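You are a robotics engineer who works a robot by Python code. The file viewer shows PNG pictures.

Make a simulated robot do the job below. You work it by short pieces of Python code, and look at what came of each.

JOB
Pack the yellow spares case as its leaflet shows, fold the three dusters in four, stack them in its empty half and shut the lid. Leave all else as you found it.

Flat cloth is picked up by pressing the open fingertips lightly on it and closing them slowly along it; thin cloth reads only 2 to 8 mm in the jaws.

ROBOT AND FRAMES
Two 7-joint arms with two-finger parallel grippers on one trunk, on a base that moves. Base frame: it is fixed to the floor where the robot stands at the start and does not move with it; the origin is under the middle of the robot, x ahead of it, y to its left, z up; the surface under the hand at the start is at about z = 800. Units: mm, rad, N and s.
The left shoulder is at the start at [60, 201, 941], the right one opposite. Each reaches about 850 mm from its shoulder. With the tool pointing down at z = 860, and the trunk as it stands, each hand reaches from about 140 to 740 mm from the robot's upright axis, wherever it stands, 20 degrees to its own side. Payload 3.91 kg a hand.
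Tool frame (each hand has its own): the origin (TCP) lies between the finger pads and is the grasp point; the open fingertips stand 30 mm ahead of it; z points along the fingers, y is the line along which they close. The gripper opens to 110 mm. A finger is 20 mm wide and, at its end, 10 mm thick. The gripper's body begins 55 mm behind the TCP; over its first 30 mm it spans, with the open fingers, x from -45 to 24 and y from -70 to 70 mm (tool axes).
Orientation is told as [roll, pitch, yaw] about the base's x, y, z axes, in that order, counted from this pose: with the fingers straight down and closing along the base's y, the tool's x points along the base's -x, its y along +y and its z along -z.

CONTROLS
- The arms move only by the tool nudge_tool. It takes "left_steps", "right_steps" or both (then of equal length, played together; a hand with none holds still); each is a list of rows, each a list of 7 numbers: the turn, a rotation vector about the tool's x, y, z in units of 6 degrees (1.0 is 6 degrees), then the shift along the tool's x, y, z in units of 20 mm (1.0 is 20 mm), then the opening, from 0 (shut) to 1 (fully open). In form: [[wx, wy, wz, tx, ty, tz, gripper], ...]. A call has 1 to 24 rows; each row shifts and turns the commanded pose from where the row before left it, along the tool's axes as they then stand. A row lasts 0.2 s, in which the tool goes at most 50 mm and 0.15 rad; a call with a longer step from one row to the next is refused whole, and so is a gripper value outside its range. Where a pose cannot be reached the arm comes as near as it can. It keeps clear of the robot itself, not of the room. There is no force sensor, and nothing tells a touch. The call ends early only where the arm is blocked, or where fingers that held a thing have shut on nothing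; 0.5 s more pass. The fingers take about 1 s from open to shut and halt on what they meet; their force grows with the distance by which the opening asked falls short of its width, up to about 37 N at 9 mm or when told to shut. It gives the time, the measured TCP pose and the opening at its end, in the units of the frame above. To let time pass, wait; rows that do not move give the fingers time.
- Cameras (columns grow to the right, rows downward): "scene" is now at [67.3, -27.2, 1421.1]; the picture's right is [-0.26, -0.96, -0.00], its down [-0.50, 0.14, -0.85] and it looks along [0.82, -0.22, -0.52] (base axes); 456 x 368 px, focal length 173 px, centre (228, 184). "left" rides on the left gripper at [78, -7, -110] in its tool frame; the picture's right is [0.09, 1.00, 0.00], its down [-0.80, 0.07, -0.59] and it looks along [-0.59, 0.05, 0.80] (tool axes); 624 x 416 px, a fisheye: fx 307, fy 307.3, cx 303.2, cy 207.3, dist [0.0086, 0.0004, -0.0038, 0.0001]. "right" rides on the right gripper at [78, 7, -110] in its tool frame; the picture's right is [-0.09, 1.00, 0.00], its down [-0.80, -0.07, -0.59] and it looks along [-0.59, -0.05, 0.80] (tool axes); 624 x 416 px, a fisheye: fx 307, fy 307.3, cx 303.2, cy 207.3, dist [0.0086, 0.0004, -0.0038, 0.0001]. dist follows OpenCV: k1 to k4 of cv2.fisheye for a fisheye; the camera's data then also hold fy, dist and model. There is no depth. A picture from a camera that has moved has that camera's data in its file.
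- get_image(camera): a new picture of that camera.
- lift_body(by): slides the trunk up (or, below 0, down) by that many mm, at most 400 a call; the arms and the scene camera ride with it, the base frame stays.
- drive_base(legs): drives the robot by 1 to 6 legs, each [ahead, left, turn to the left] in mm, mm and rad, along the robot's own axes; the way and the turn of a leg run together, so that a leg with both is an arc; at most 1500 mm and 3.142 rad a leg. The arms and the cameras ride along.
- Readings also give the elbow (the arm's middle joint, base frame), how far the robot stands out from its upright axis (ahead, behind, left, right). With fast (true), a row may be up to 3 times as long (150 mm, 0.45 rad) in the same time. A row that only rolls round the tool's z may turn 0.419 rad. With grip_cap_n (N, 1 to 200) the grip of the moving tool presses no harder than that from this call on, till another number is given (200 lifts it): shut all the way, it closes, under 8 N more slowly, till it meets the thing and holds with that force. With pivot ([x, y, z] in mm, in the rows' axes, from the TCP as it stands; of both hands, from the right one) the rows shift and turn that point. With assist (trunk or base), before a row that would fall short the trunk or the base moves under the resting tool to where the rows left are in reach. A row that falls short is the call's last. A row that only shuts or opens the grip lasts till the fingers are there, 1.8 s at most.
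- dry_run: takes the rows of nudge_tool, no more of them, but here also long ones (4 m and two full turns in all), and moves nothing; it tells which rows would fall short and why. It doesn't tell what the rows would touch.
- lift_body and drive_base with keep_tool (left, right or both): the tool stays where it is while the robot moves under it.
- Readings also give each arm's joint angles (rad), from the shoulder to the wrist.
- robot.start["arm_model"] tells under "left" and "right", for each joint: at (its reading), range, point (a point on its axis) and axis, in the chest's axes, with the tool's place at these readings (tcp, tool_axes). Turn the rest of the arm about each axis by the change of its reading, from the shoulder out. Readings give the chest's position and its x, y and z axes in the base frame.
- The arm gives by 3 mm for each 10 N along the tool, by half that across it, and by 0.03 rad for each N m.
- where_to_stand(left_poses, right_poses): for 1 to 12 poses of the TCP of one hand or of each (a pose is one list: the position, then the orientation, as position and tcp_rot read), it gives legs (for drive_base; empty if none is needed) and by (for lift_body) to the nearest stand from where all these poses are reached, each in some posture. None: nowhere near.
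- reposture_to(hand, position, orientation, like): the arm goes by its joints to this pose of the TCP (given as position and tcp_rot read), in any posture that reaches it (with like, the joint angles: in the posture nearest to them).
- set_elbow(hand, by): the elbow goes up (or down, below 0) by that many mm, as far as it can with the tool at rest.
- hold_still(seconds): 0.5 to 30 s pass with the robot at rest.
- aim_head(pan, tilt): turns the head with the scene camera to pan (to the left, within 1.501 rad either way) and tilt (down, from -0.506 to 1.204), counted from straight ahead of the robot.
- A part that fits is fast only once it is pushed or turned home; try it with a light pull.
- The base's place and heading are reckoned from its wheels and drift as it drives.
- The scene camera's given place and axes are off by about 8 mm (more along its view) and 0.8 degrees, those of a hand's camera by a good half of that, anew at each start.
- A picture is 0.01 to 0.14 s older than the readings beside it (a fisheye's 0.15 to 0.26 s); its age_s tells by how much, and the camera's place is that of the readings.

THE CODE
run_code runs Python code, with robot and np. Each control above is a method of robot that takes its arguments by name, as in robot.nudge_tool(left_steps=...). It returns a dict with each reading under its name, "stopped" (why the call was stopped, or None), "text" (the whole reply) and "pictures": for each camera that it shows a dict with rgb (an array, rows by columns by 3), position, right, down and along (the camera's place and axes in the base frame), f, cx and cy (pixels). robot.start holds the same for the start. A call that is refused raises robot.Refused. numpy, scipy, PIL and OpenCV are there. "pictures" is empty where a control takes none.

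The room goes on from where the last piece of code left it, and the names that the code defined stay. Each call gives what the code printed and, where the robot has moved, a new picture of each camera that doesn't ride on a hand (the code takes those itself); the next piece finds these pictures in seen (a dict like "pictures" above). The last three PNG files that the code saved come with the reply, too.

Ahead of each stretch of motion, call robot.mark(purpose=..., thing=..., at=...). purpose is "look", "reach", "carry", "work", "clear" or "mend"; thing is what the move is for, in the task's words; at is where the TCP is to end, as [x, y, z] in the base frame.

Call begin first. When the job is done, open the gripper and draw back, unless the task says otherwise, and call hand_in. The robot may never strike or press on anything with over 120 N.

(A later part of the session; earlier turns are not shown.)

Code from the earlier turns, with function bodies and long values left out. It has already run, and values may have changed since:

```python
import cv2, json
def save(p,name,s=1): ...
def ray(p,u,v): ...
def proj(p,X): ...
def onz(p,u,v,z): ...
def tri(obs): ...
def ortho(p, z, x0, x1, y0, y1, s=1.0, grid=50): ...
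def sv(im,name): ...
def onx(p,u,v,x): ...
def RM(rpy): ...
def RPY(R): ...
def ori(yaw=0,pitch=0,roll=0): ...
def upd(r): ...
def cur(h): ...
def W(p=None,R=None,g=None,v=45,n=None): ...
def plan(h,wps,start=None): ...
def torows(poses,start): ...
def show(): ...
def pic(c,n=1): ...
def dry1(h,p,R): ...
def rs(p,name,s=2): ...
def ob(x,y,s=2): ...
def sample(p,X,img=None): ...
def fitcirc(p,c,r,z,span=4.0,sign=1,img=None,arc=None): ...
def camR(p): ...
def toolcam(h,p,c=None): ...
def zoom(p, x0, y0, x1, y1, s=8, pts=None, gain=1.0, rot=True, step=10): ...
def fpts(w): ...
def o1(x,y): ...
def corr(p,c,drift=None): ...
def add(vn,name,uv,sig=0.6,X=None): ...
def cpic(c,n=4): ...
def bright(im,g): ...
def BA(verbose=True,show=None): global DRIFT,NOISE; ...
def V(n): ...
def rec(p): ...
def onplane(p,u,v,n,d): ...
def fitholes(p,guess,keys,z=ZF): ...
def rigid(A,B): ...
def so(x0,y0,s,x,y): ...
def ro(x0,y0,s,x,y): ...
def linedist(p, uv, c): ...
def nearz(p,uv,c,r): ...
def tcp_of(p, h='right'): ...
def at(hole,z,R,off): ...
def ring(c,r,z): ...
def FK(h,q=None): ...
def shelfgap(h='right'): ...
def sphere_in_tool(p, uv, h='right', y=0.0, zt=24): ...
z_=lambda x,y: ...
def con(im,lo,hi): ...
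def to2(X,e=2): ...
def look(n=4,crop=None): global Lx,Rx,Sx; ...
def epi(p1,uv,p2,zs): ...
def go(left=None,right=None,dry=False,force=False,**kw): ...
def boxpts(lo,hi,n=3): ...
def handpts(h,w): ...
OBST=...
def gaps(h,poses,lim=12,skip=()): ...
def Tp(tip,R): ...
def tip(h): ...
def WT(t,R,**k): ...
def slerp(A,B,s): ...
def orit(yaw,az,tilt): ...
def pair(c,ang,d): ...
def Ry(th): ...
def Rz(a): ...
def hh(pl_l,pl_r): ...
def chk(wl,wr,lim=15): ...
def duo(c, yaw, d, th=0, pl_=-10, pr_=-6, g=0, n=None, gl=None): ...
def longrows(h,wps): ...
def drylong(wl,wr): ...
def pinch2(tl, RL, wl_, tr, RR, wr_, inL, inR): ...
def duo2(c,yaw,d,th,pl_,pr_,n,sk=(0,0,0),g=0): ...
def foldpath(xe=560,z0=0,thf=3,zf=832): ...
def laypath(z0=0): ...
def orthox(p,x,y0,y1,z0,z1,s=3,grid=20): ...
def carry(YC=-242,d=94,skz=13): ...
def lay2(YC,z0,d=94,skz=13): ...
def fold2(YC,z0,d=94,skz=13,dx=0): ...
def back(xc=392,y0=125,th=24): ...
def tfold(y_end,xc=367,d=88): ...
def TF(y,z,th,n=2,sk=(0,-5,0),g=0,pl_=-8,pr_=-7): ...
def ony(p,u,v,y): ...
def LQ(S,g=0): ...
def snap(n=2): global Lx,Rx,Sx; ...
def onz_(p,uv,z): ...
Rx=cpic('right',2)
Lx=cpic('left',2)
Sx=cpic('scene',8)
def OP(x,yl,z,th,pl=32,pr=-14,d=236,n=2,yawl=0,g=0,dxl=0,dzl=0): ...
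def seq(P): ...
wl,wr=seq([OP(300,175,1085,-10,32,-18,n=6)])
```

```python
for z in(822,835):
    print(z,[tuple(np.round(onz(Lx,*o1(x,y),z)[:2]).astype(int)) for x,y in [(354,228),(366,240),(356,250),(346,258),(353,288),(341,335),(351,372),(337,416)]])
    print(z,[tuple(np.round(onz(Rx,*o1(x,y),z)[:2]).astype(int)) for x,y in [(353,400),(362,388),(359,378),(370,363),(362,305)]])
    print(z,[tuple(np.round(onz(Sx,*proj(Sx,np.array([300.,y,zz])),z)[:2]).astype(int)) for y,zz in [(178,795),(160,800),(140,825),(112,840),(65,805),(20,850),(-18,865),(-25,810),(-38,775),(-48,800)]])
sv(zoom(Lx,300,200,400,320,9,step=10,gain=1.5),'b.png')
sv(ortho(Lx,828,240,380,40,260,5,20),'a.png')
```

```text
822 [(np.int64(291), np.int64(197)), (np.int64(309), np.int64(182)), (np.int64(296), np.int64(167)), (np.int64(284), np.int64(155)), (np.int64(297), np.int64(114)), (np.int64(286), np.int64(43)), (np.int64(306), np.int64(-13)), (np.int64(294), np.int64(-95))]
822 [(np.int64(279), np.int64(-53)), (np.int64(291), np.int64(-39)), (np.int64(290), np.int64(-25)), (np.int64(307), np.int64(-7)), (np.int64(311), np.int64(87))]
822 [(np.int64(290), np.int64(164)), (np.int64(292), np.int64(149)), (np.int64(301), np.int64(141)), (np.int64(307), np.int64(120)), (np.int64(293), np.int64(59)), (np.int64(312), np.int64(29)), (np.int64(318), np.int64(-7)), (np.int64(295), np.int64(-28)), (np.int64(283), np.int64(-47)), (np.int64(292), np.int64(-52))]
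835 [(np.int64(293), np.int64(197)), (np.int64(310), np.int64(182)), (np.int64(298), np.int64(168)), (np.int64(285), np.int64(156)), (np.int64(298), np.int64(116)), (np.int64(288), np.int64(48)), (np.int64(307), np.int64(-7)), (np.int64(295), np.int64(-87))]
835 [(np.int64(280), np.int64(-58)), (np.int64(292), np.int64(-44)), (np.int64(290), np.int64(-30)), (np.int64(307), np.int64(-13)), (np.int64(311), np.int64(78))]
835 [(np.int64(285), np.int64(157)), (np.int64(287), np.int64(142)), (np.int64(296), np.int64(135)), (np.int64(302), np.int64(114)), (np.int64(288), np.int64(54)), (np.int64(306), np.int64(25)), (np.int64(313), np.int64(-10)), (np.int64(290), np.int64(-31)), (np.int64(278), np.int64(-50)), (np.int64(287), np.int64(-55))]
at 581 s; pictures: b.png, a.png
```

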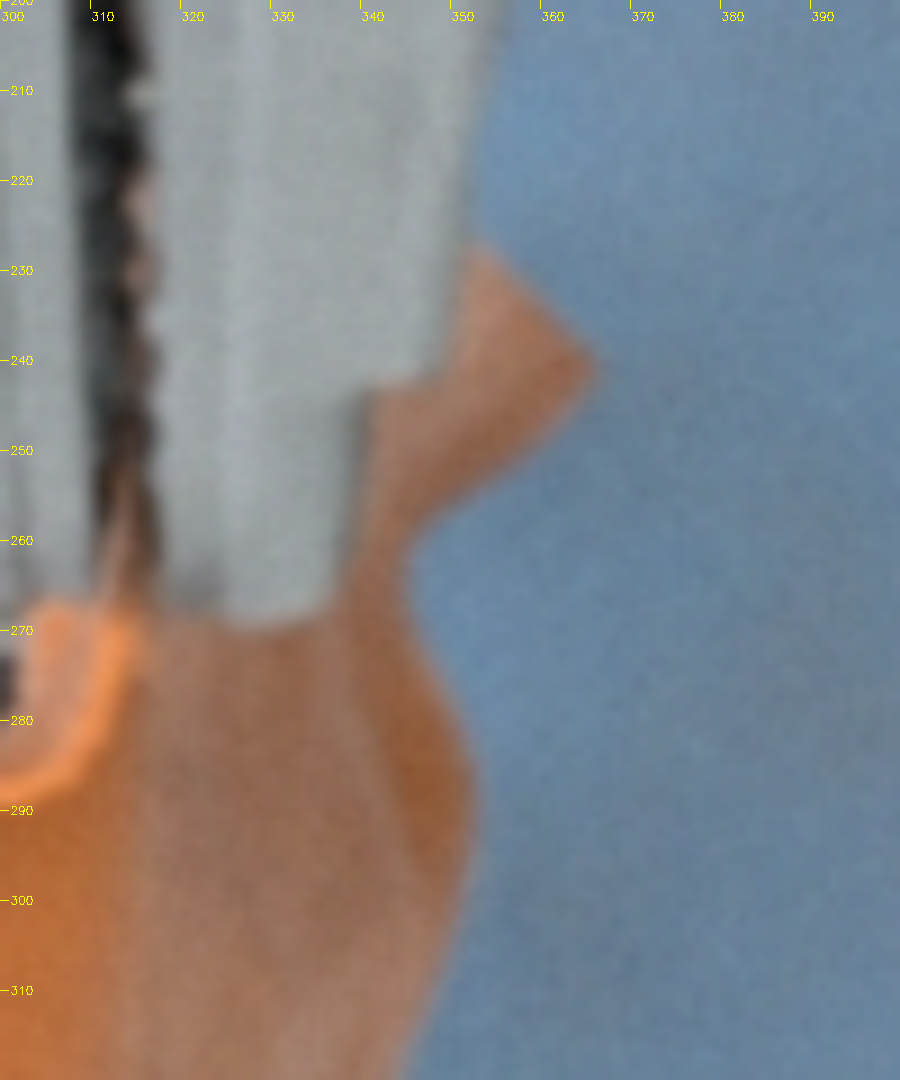

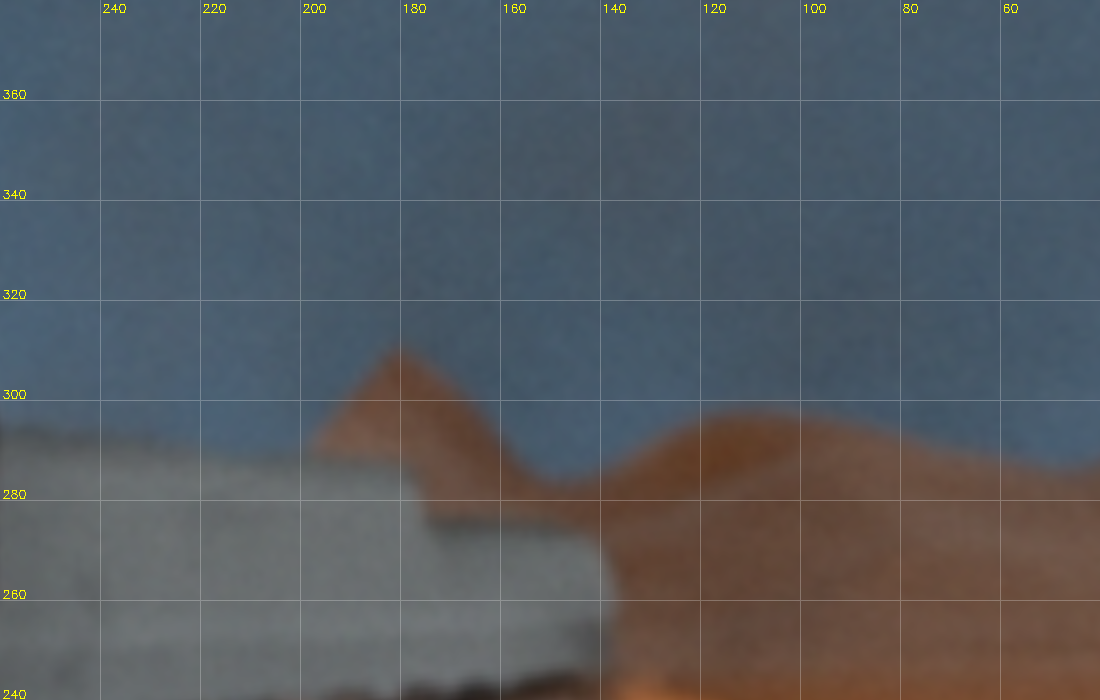

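```python
P=[OP(262,173,1080,-10,32,-12,n=2),OP(232,171,1068,-10,32,-8,n=2),OP(224,170,1016,-10,32,-8,n=3),OP(295,160,978,-10,32,-8,n=4),OP(410,149,916,-10,32,-8,n=6),OP(490,146,888,-8,32,-8,n=4),OP(527,146,880,-6,32,-8,n=3)]
wl,wr=seq(P); chk(wl,wr,40)
r=go(left=wl,right=wr,cmd=True,dry=True)
```

```text
n 24 24 L {} R {('finger', 'caseF'): (31.2, 23), ('finger', 'caseL'): (30.7, 23)} hands (198.8, 23)
rows 24 every row is in reach
at 581 s; pictures: scene
```

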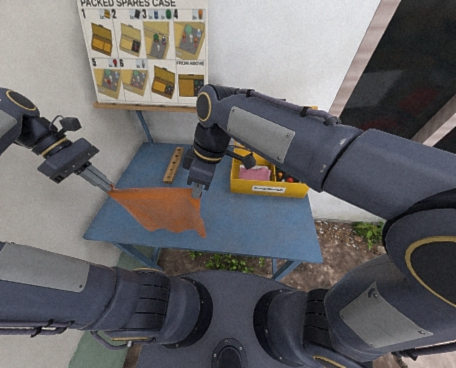

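```python
robot.mark(purpose='work',thing='orange duster: lay it out flat',at=[530,162,905])
r=go(left=wl,right=wr,cmd=True)
upd(robot.hold_still(seconds=0.5))
look(4)
sv(ortho(Sx,801,230,600,-170,230,2.6,20),'a.png')
sv(zoom(Lx,0,100,450,416,2,step=20),'b.png')
sv(zoom(Rx,0,100,450,416,2,step=20),'c.png')
```

```text
rows 24
left [529.1 163.  904. ] [ 7.1 31.7 93.5] w 2.3 elbow [239.0, 279.0, 1140.0] q [0.848, 0.904, 0.892, 1.14, -0.469, 1.478, 1.546]
right [528.8 -92.8 908.2] [ 6.3 -8.  89.2] w 1.9 elbow [283.0, -244.0, 1224.0] q [-0.738, 1.105, -0.463, 1.054, 0.291, 1.244, -1.199]
t 586.6 base [2.1, -180.1, -0.0] chest [3.0, -177.8, 1011.4]
at 587 s; pictures: scene, a.png, b.png, c.png
```

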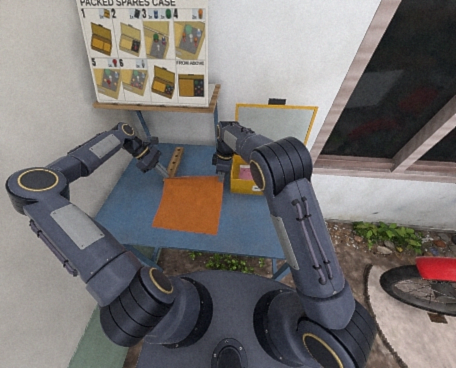

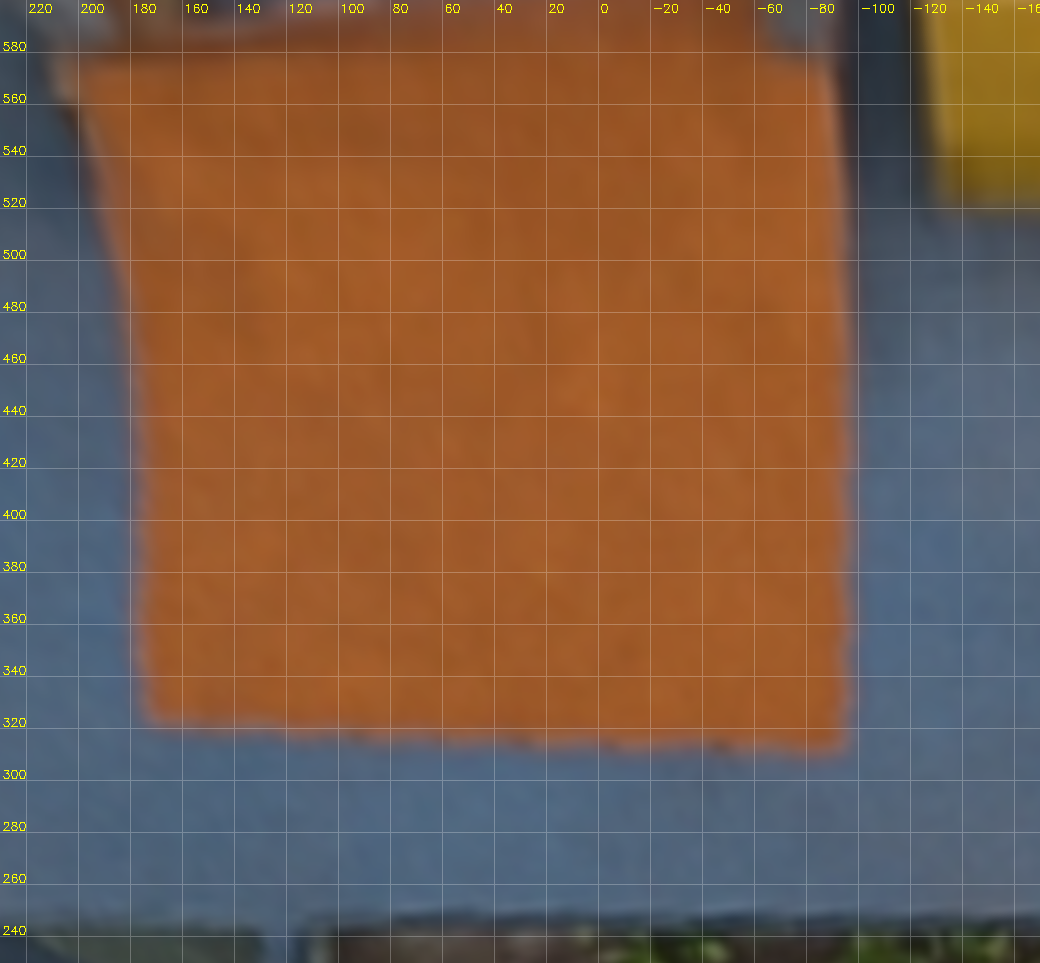

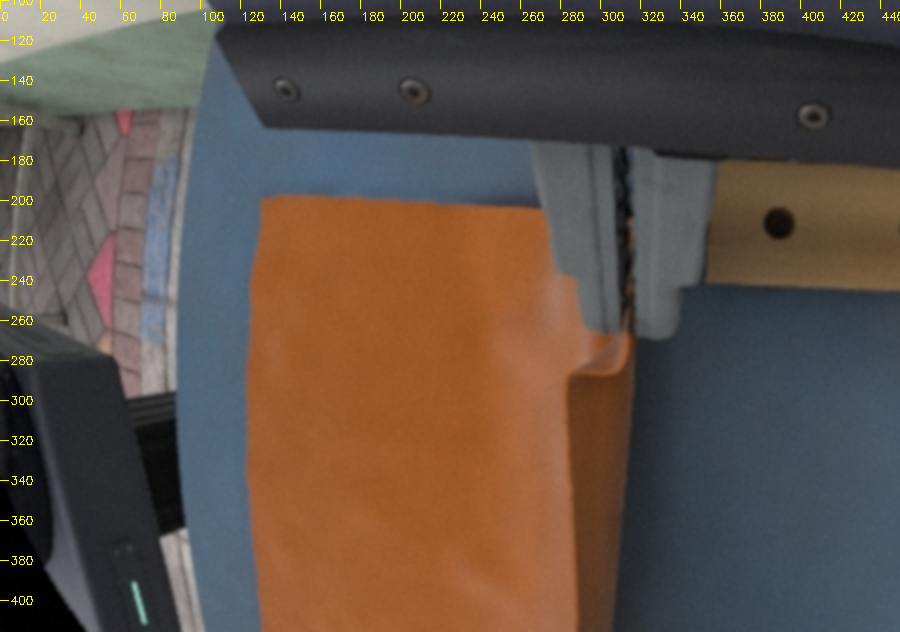

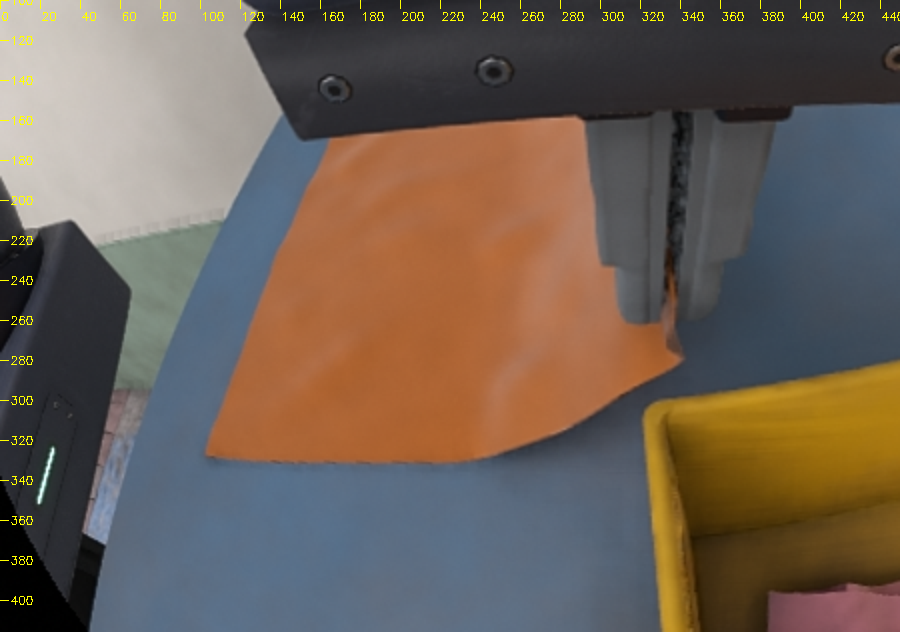

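```python
print('L corner',onz(Lx,*o1(130.5,198),801),'edge',onz(Lx,*o1(200,201),801),onz(Lx,*o1(270,204),801))
print('R corner',onz(Rx,*o1(102,327.5),801),'edge',onz(Rx,*o1(170,331),801),onz(Rx,*o1(230,331),801))
print('near edge L',[np.round(onz(Lx,*o1(x,y),801)[:2]) for x,y in[(126,240),(123,300),(125,360),(129,410)]])
print('near edge R',[np.round(onz(Rx,*o1(x,y),801)[:2]) for x,y in[(116,290),(131,250),(147,210),(164,170)]])
for y in(-100,-104):
    E=np.array([ony(Rx,*o1(x,yy),y) for x,yy in[(240,330),(260,324),(284,314),(305,300),(325,288),(342,278)]]); print(y,np.round(E))
print(tip('left'),tip('right'))
sv(zoom(Rx,290,215,380,305,10,step=10),'c.png')
sv(zoom(Lx,250,230,350,330,9,step=10),'b.png')
sv(con(zoom(Sx,150,160,235,200,12,rot=False,step=10),30,190),'a.png')
```

```text
L corner [318.8 175.  801. ] edge [406.3 176.8 801. ] [473.2 178.2 801. ]
R corner [307.5 -94.  801. ] edge [386.6 -95.6 801. ] [440.2 -96.8 801. ]
near edge L [array([318., 132.]), array([316.,  68.]), array([314.,  -2.]), array([310., -71.])]
near edge R [array([312., -53.]), array([314.,  -4.]), array([315.,  55.]), array([314., 131.])]
-100 [[ 451. -100.  809.]
 [ 469. -100.  817.]
 [ 489. -100.  830.]
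 [ 505. -100.  846.]
 [ 518. -100.  857.]
 [ 528. -100.  866.]]
-104 [[ 455. -104.  818.]
 [ 472. -104.  826.]
 [ 490. -104.  838.]
 [ 506. -104.  853.]
 [ 518. -104.  864.]
 [ 528. -104.  872.]]
[525.9 147.2 879. ] [525.2 -88.7 879.1]
at 587 s; pictures: c.png, b.png, a.png
```

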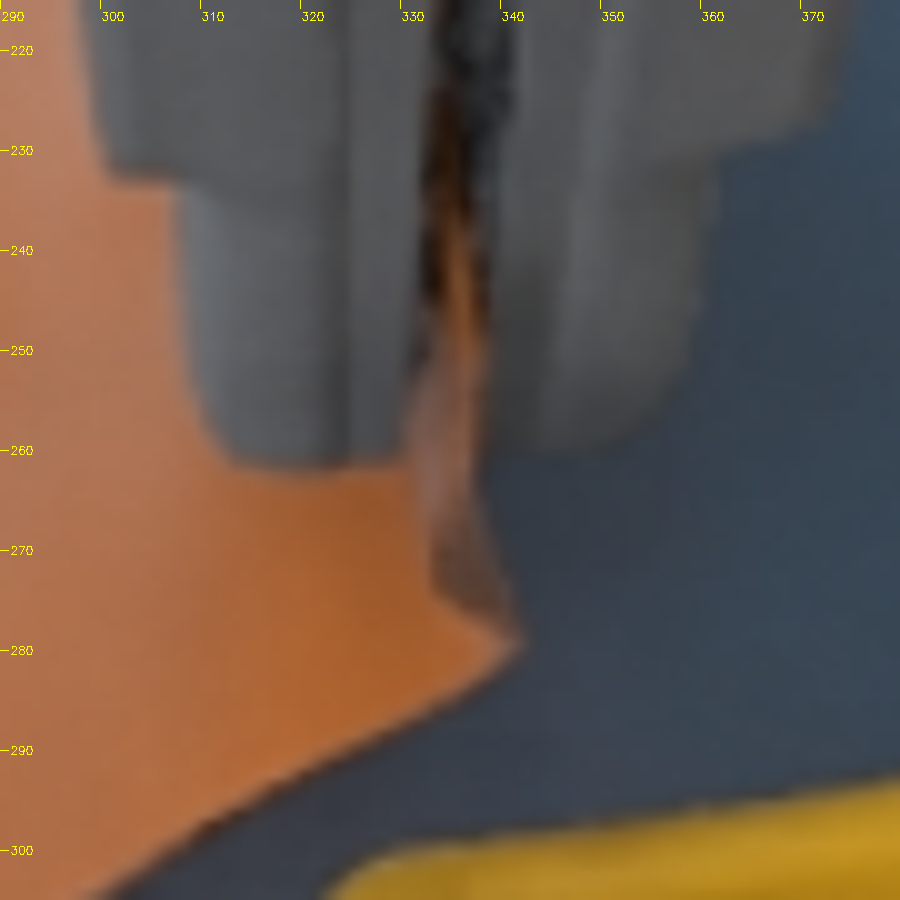

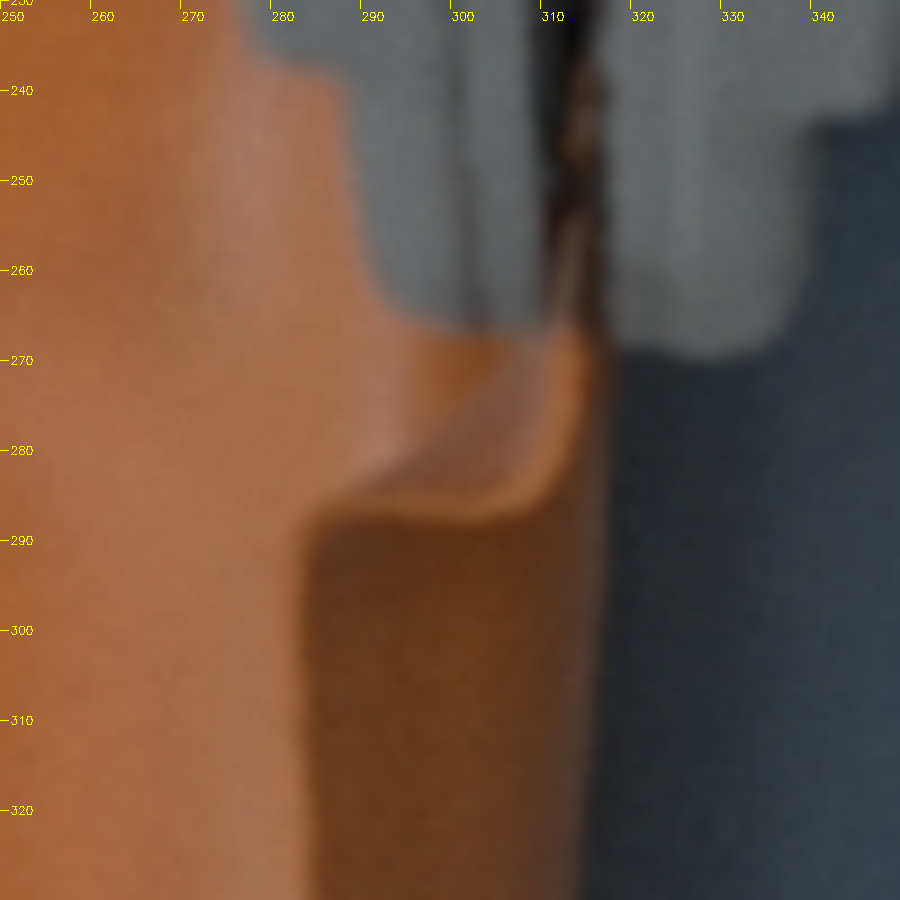

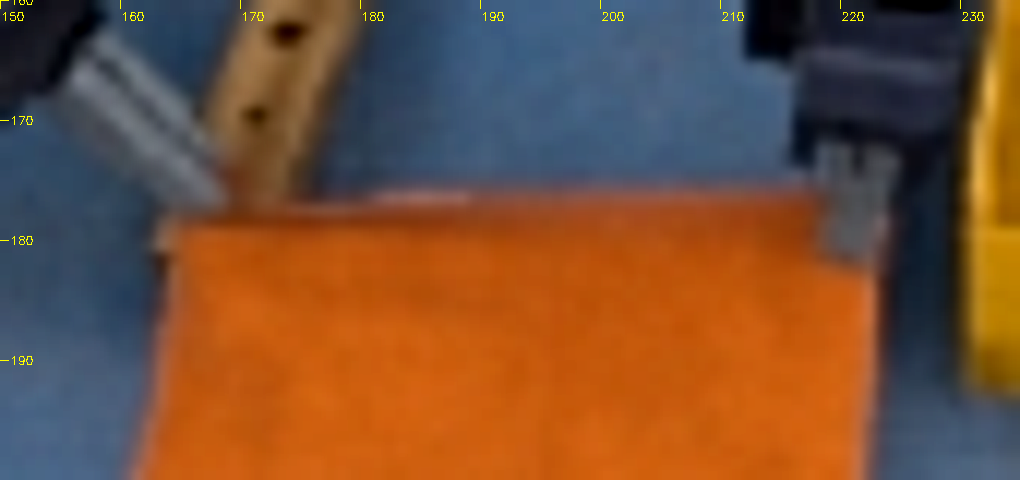

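```python
def F1(xl,zl,xr,zr,th,n,yl=150,yr=-85,g=0,pl=32,pr=-8):
    return (WT(np.array([xl,yl,zl]),Ry(th)@ori(90,pl,0),g=g,n=n), WT(np.array([xr,yr,zr]),Ry(th)@ori(90,pr,0),g=g,n=n))
P=[F1(504,883,498,894,3,2,147,-88.6),F1(461,889,450,901,10,3,148,-87.3),F1(421,879,404,890,18,3,149,-86),F1(394,854,373,862,22,3,150,-85),F1(376,829,354,833,23,3),F1(370,817,347,817,23,2)]
wl,wr=seq(P); chk(wl,wr,40)
robot.mark(purpose='work',thing='orange duster: first fold',at=[360,166,840])
r=go(left=wl,right=wr,cmd=True)
upd(robot.hold_still(seconds=0.5))
look(4)
sv(ortho(Sx,803,230,600,-170,230,2.6,20),'a.png')
sv(ortho(Lx,803,270,500,-130,230,3,20),'b.png')
sv(ortho(Rx,803,270,500,-130,230,3,20),'c.png')
```

```text
n 16 16 L {('body', 'table'): (35.1, 15)} R {('finger', 'caseF'): (33.6, 0), ('finger', 'caseL'): (33.6, 0)} hands (195.5, 7)
rows 16
left [359.4 167.8 839.9] [-26.7  29.1  75.8] w 2.3 elbow [33.0, 319.0, 1170.0] q [1.709, 0.735, 1.192, 2.035, -0.442, 0.691, 1.04]
right [333.6 -88.3 844.4] [-22.8  -7.5  93.1] w 1.9 elbow [102.0, -198.0, 1293.0] q [-1.415, 0.934, -0.595, 2.086, 0.213, 0.176, -0.841]
t 590.8 base [2.1, -180.1, -0.0] chest [1.2, -177.7, 1011.5]
at 591 s; pictures: scene, a.png, b.png, c.png
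```

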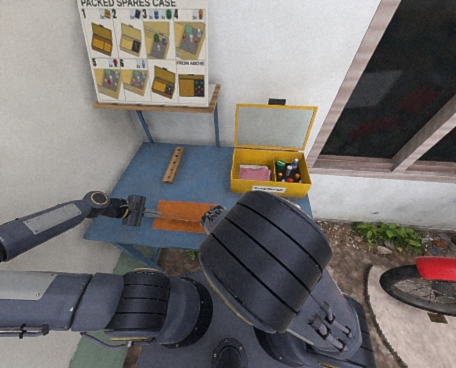

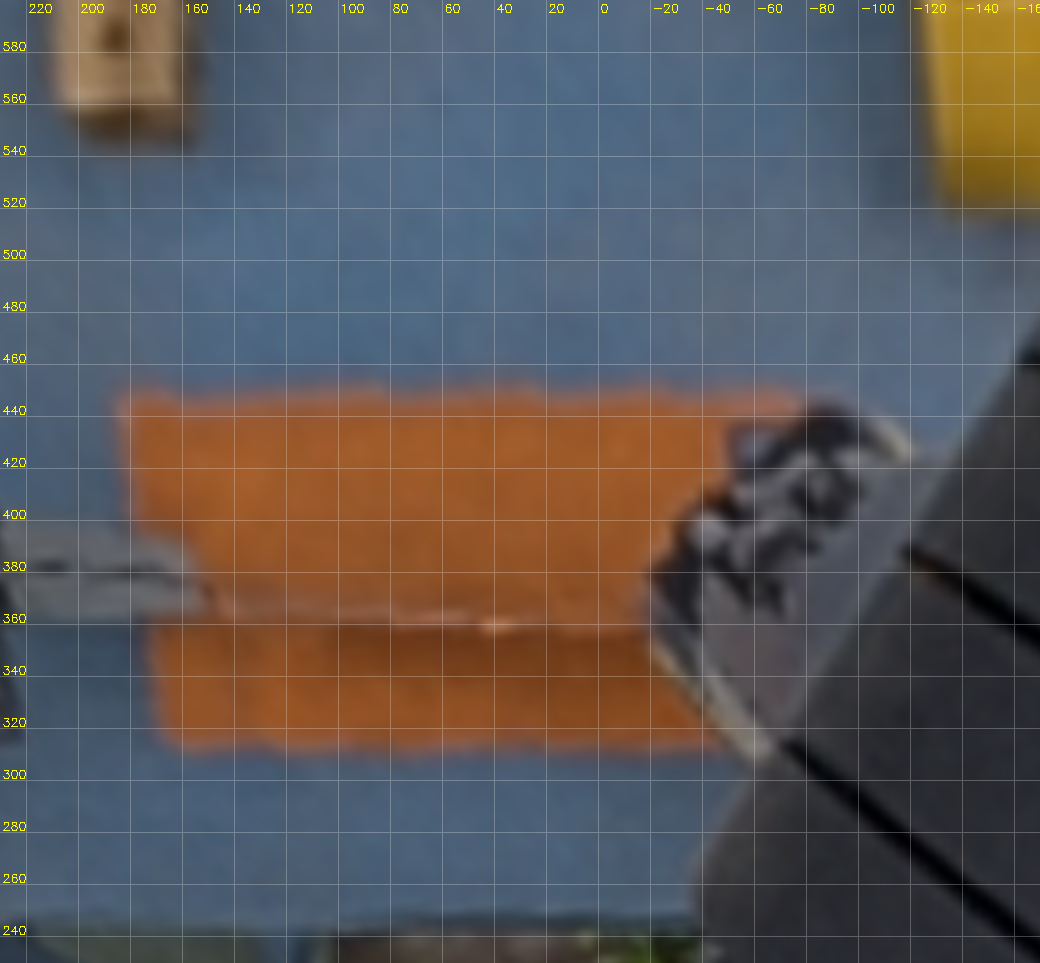

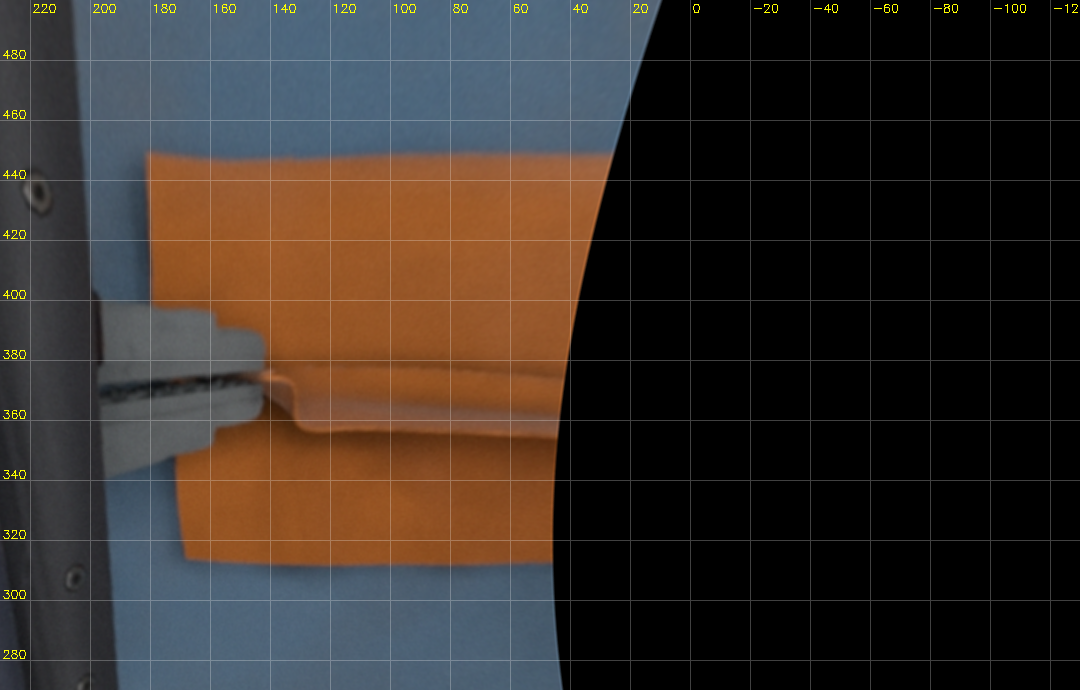

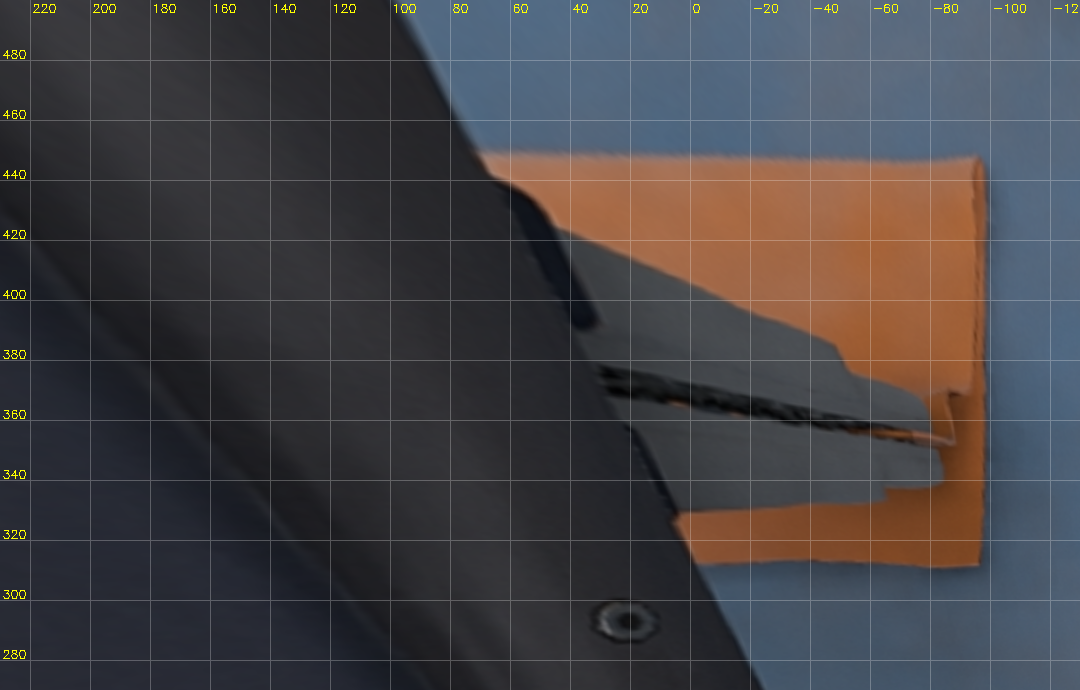

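```python
sv(zoom(Lx,180,160,470,416,4,step=20,gain=1.2),'b.png')
sv(zoom(Rx,220,150,500,380,4,step=20,gain=1.2),'c.png')
print(Lx['position'],Rx['position'],tip('left'),tip('right'))
```

```text
[313.6 163.9 970.5] [ 285.  -180.9  930.1] [369.1 152.  816.5] [344.8 -83.8 817. ]
at 591 s; pictures: b.png, c.png
```

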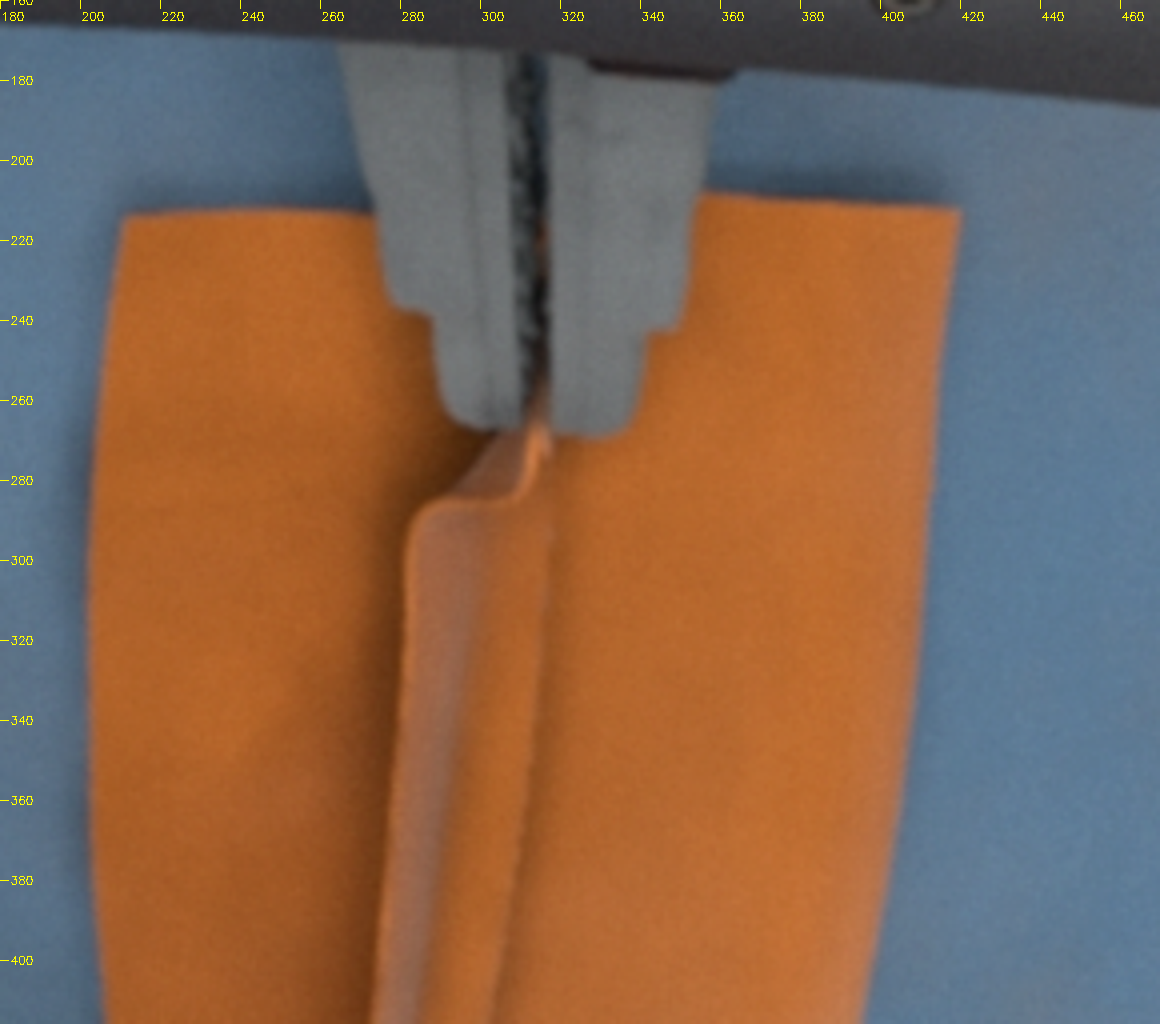

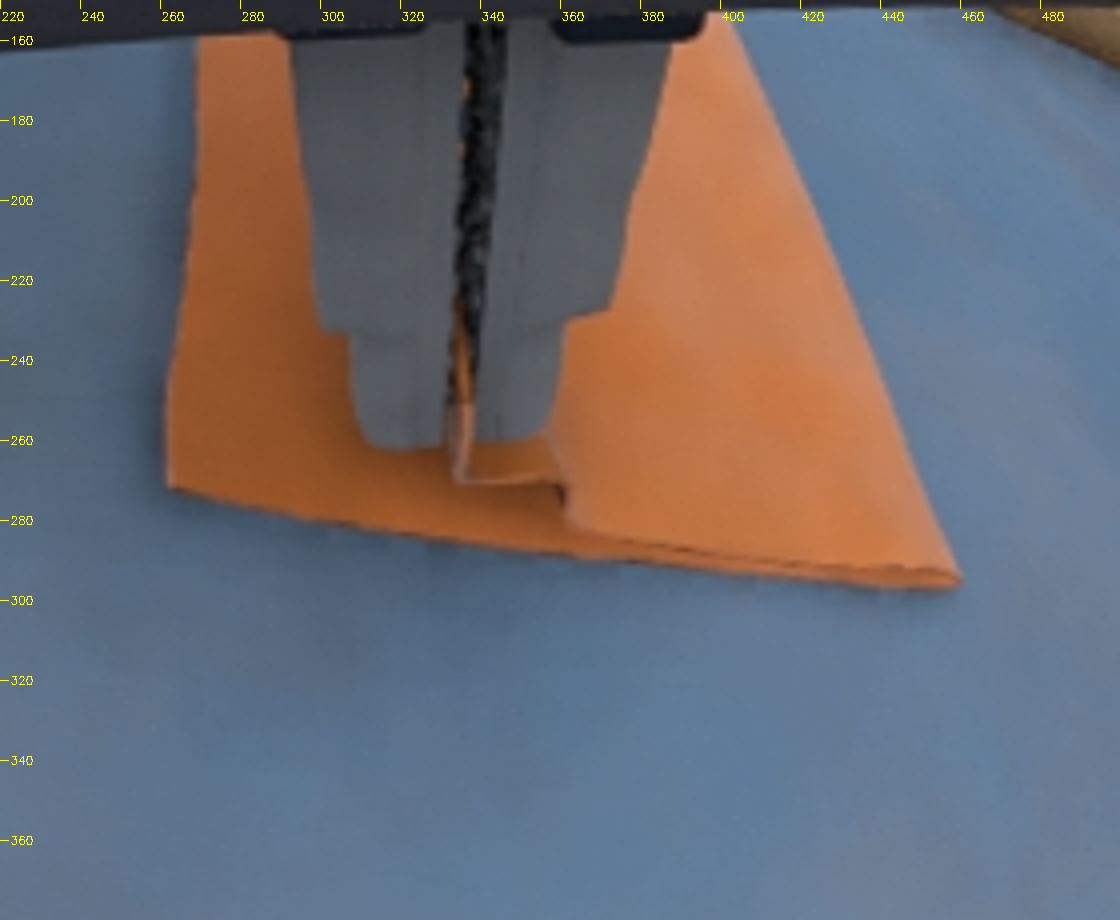

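```python
P=[F1(348,818,335,818,23,3,149,-87),F1(348,818,335,818,23,2,149,-87,g=14/110),F1(348,818,335,818,23,1,149,-87,g=14/110),
   F1(324,817,312,815.5,18,3,149,-87,g=14/110),F1(298,817,288,815,12,3,149,-87,g=14/110),F1(292,845,284,845,8,2,149,-87,g=20/110)]
wl,wr=seq(P)
wl.append(WT(np.array([320,120,930.]),ori(72,18,0),g=30/110,n=4)); wr.append(WT(np.array([345,-95,930.]),ori(110,-7,0),g=30/110,n=4))
chk(wl,wr,40)
robot.mark(purpose='work',thing='orange duster: let go and stroke the hem flat',at=[290,160,845])
r=go(left=wl,right=wr,cmd=True)
look(4)
sv(ortho(Sx,803,230,600,-170,230,2.6,20),'a.png')
sv(ortho(Lx,803,260,500,-130,230,3,20),'b.png')
sv(ortho(Rx,803,260,500,-130,230,3,20),'c.png')
```

```text
n 18 18 L {('body', 'table'): (35.1, 0)} R {} hands (123.6, 17)
rows 18
left [321.9 130.2 957.8] [-0.1 17.7 71.8] w 30.4 elbow [59.0, 216.0, 1288.0] q [1.614, 0.262, 1.414, 1.993, -0.354, 1.21, 1.223]
right [344.8 -97.  960. ] [  0.1  -7.1 110.1] w 30.0 elbow [153.0, -299.0, 1326.0] q [-1.105, 0.661, -0.426, 1.737, 0.138, 0.986, -1.272]
t 597.0 base [2.1, -180.1, -0.0] chest [1.5, -178.2, 1011.4]
at 597 s; pictures: scene, a.png, b.png, c.png
```

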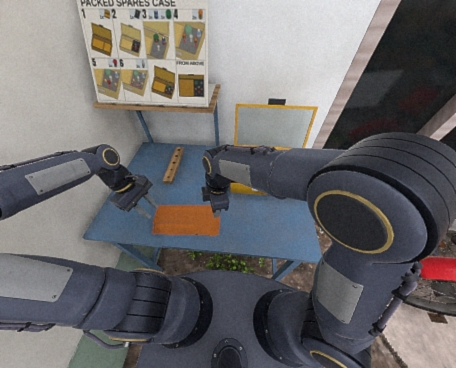

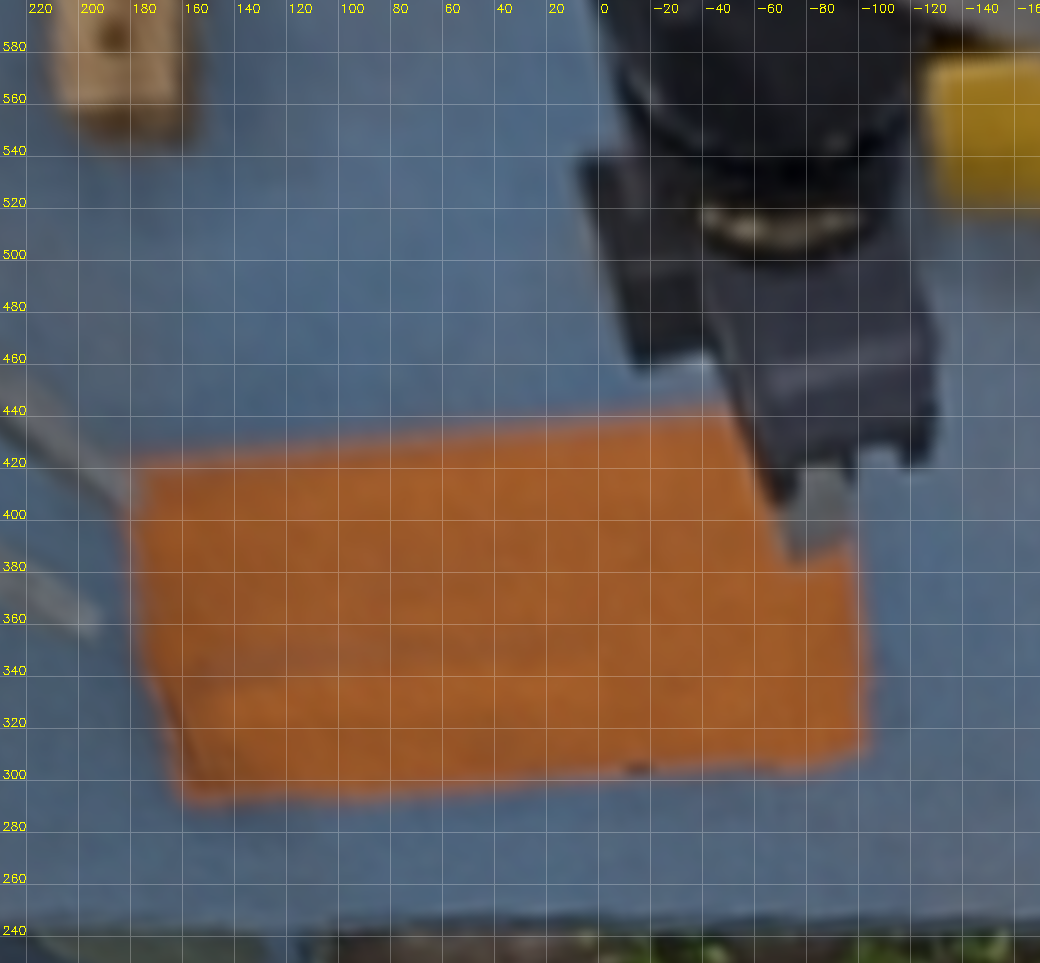

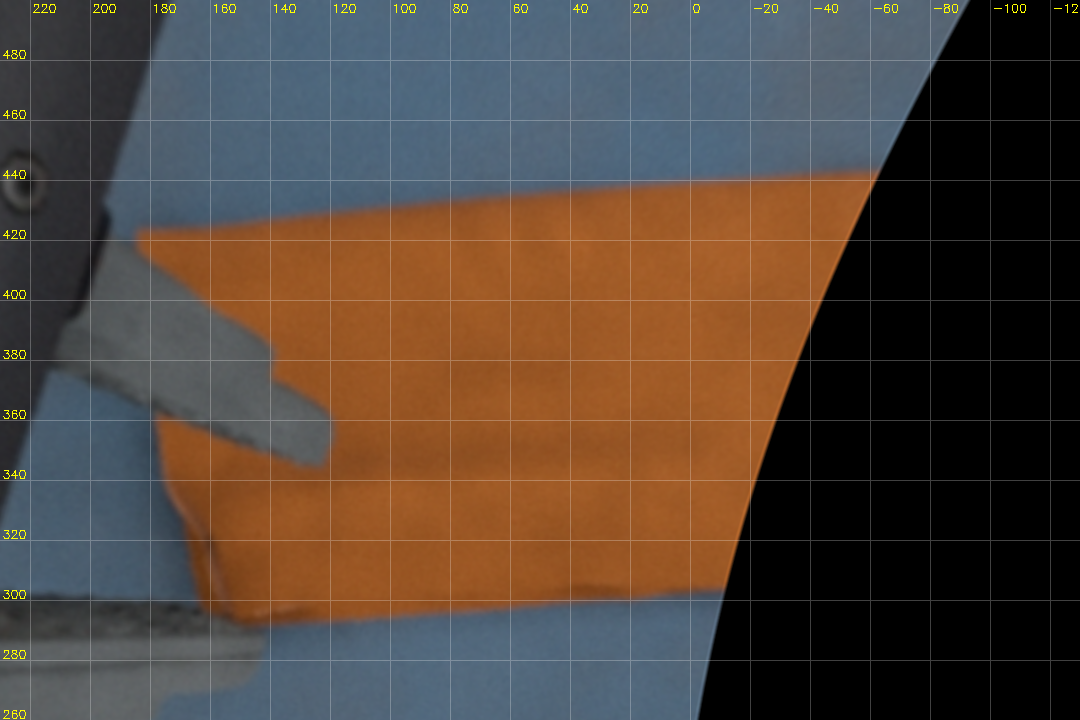

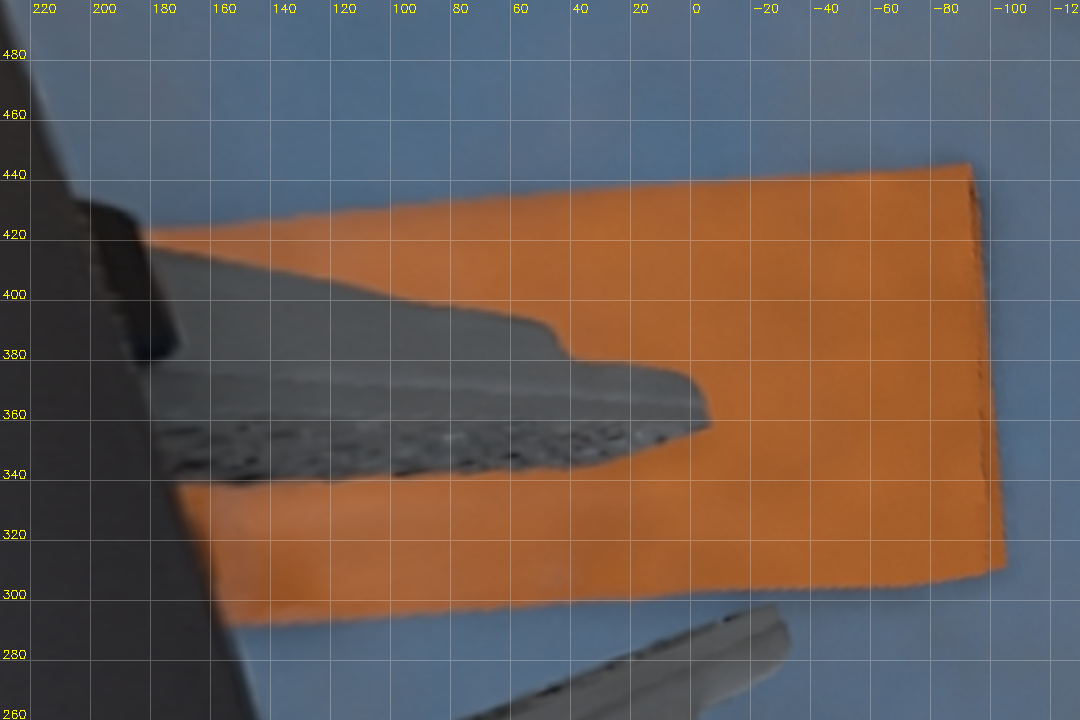

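```python
A=np.array([311.,-105.]); B=np.array([445.,-93.5]); u=(B-A)/np.linalg.norm(B-A); v=np.array([-u[1],u[0]])
yw=np.degrees(np.arctan2(u[1],u[0])); print(yw)
wL,wR=44,38
tl=np.r_[A+u*20+v*(wL/2-3),800.2]; tr=np.r_[B-u*16+v*(wR/2-3),800.0]
RL=ori(yw,-8,3); RR=ori(180+yw,-7,0)
print(tl,tr,np.linalg.norm(tl-tr))
wl=[WT(np.array([324,40,900.]),ori(38,2,1),g=40/110,n=5),WT(tl+[0,0,24],RL,g=wL/110,n=6)]
wr=[WT(np.array([408,-90,900.]),ori(152,-7,0),g=36/110,n=6),WT(tr+[0,0,24],RR,g=wR/110,n=5)]
chk(wl,wr,40)
r=go(left=wl,right=wr,cmd=True,dry=True)
L,R,el,er=pinch2(tl,RL,wL,tr,RR,wR,np.r_[v,0],np.r_[v,0]); print(el,er)
chk(wl+L,wr+R,40)
```

```text
4.905156140876258
[329.3 -84.4 800.2] [427.7 -78.9 800. ] 98.5384459527429
n 11 11 L {} R {} hands (9.3, 5)
rows 11 every row is in reach
[327.7 -65.4 800.2] [426.3 -63.  800. ]
n 24 24 L {} R {} hands (9.3, 5)
at 597 s; pictures: scene
```

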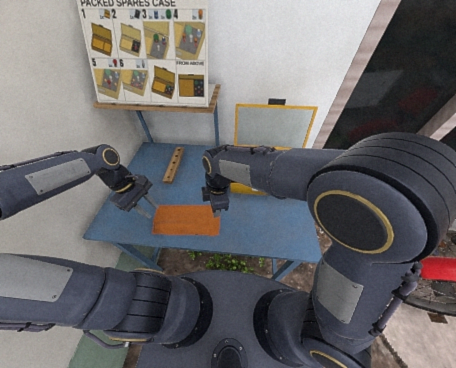

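```python
wl=[WT(np.array([316,70,900.]),ori(25,-3,1),g=40/110,n=7),WT(tl+[0,0,24],RL,g=wL/110,n=6)]
wr=[WT(np.array([425,-90,900.]),ori(165,-7,0),g=36/110,n=7),WT(tr+[0,0,24],RR,g=wR/110,n=6)]
chk(wl,wr,40)
print(hh(plan('left',wl),plan('right',wr)))
if hh(plan('left',wl),plan('right',wr))[0]>18:
    robot.mark(purpose='reach',thing='orange duster: right end of the strip',at=list(Tp(tl,RL)))
    r=go(left=wl,right=wr,cmd=True)
    look(4)
    sv(ortho(Sx,803,230,600,-170,230,2.6,20),'a.png')
    sv(ortho(Lx,803,280,470,-150,20,5,10),'b.png')
    sv(ortho(Rx,803,280,470,-150,20,5,10),'c.png')
```

```text
n 13 13 L {} R {} hands (16.7, 9)
(16.7, 9)
at 597 s; pictures: none, as the robot has not moved
```

```python
a,b=plan('left',wl),plan('right',wr)
print([hh([x],[y])[0] for x,y in zip(a,b)])
wl=[WT(np.array([316,70,900.]),ori(20,-6,1),g=40/110,n=7),WT(tl+[0,0,24],RL,g=wL/110,n=6)]
wr=[WT(np.array([428,-88,900.]),ori(172,-8,0),g=36/110,n=8),WT(tr+[0,0,24],RR,g=wR/110,n=5)]
a,b=plan('left',wl),plan('right',wr)
print([hh([x],[y])[0] for x,y in zip(a,b)])
```

```text
[114.6, 95.4, 80.3, 72.4, 65.7, 56.1, 45.1, 25.5, 19.2, 16.7, 18.0, 22.8, 31.1]
[114.7, 93.9, 79.1, 72.0, 63.3, 51.1, 41.2, 34.9, 29.0, 25.4, 24.4, 26.3, 31.1]
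at 597 s; pictures: none, as the robot has not moved
```

```python
robot.mark(purpose='reach',thing='orange duster: right end of the strip',at=list(Tp(tl,RL)))
r=go(left=wl,right=wr,cmd=True)
look(4)
def mk(im,pts,x1,y1,s):
    for p in pts: cv2.circle(im,(int(round((y1-p[1])*s)),int(round((x1-p[0])*s))),4,(255,255,255),-1)
    return im
V=np.r_[v,0]
pts=[tl+V*wL/2,tl-V*wL/2,tr+V*wR/2,tr-V*wR/2]
sv(mk(ortho(Lx,803,280,470,-150,20,5,10),pts,470,20,5),'b.png')
sv(mk(ortho(Rx,803,280,470,-150,20,5,10),pts,470,20,5),'c.png')
print(tip('left'),tip('right'))
```

```text
rows 13
left [324.4 -84.8 852.3] [ 3.3 -8.2  4.8] w 43.3 elbow [287.0, 167.0, 1218.0] q [0.291, 0.764, 0.953, 2.302, -1.302, 1.098, 1.709]
right [429.6 -77.4 852.7] [   0.3   -7.1 -175.2] w 36.1 elbow [277.0, -258.0, 1239.0] q [-0.733, 1.04, -0.112, 1.384, -0.129, 1.047, -2.468]
t 600.1 base [2.1, -180.1, -0.0] chest [2.4, -178.7, 1011.0]
[328.5 -82.7 822.7] [425.9 -77.9 822.9]
at 600 s; pictures: scene, b.png, c.png
```

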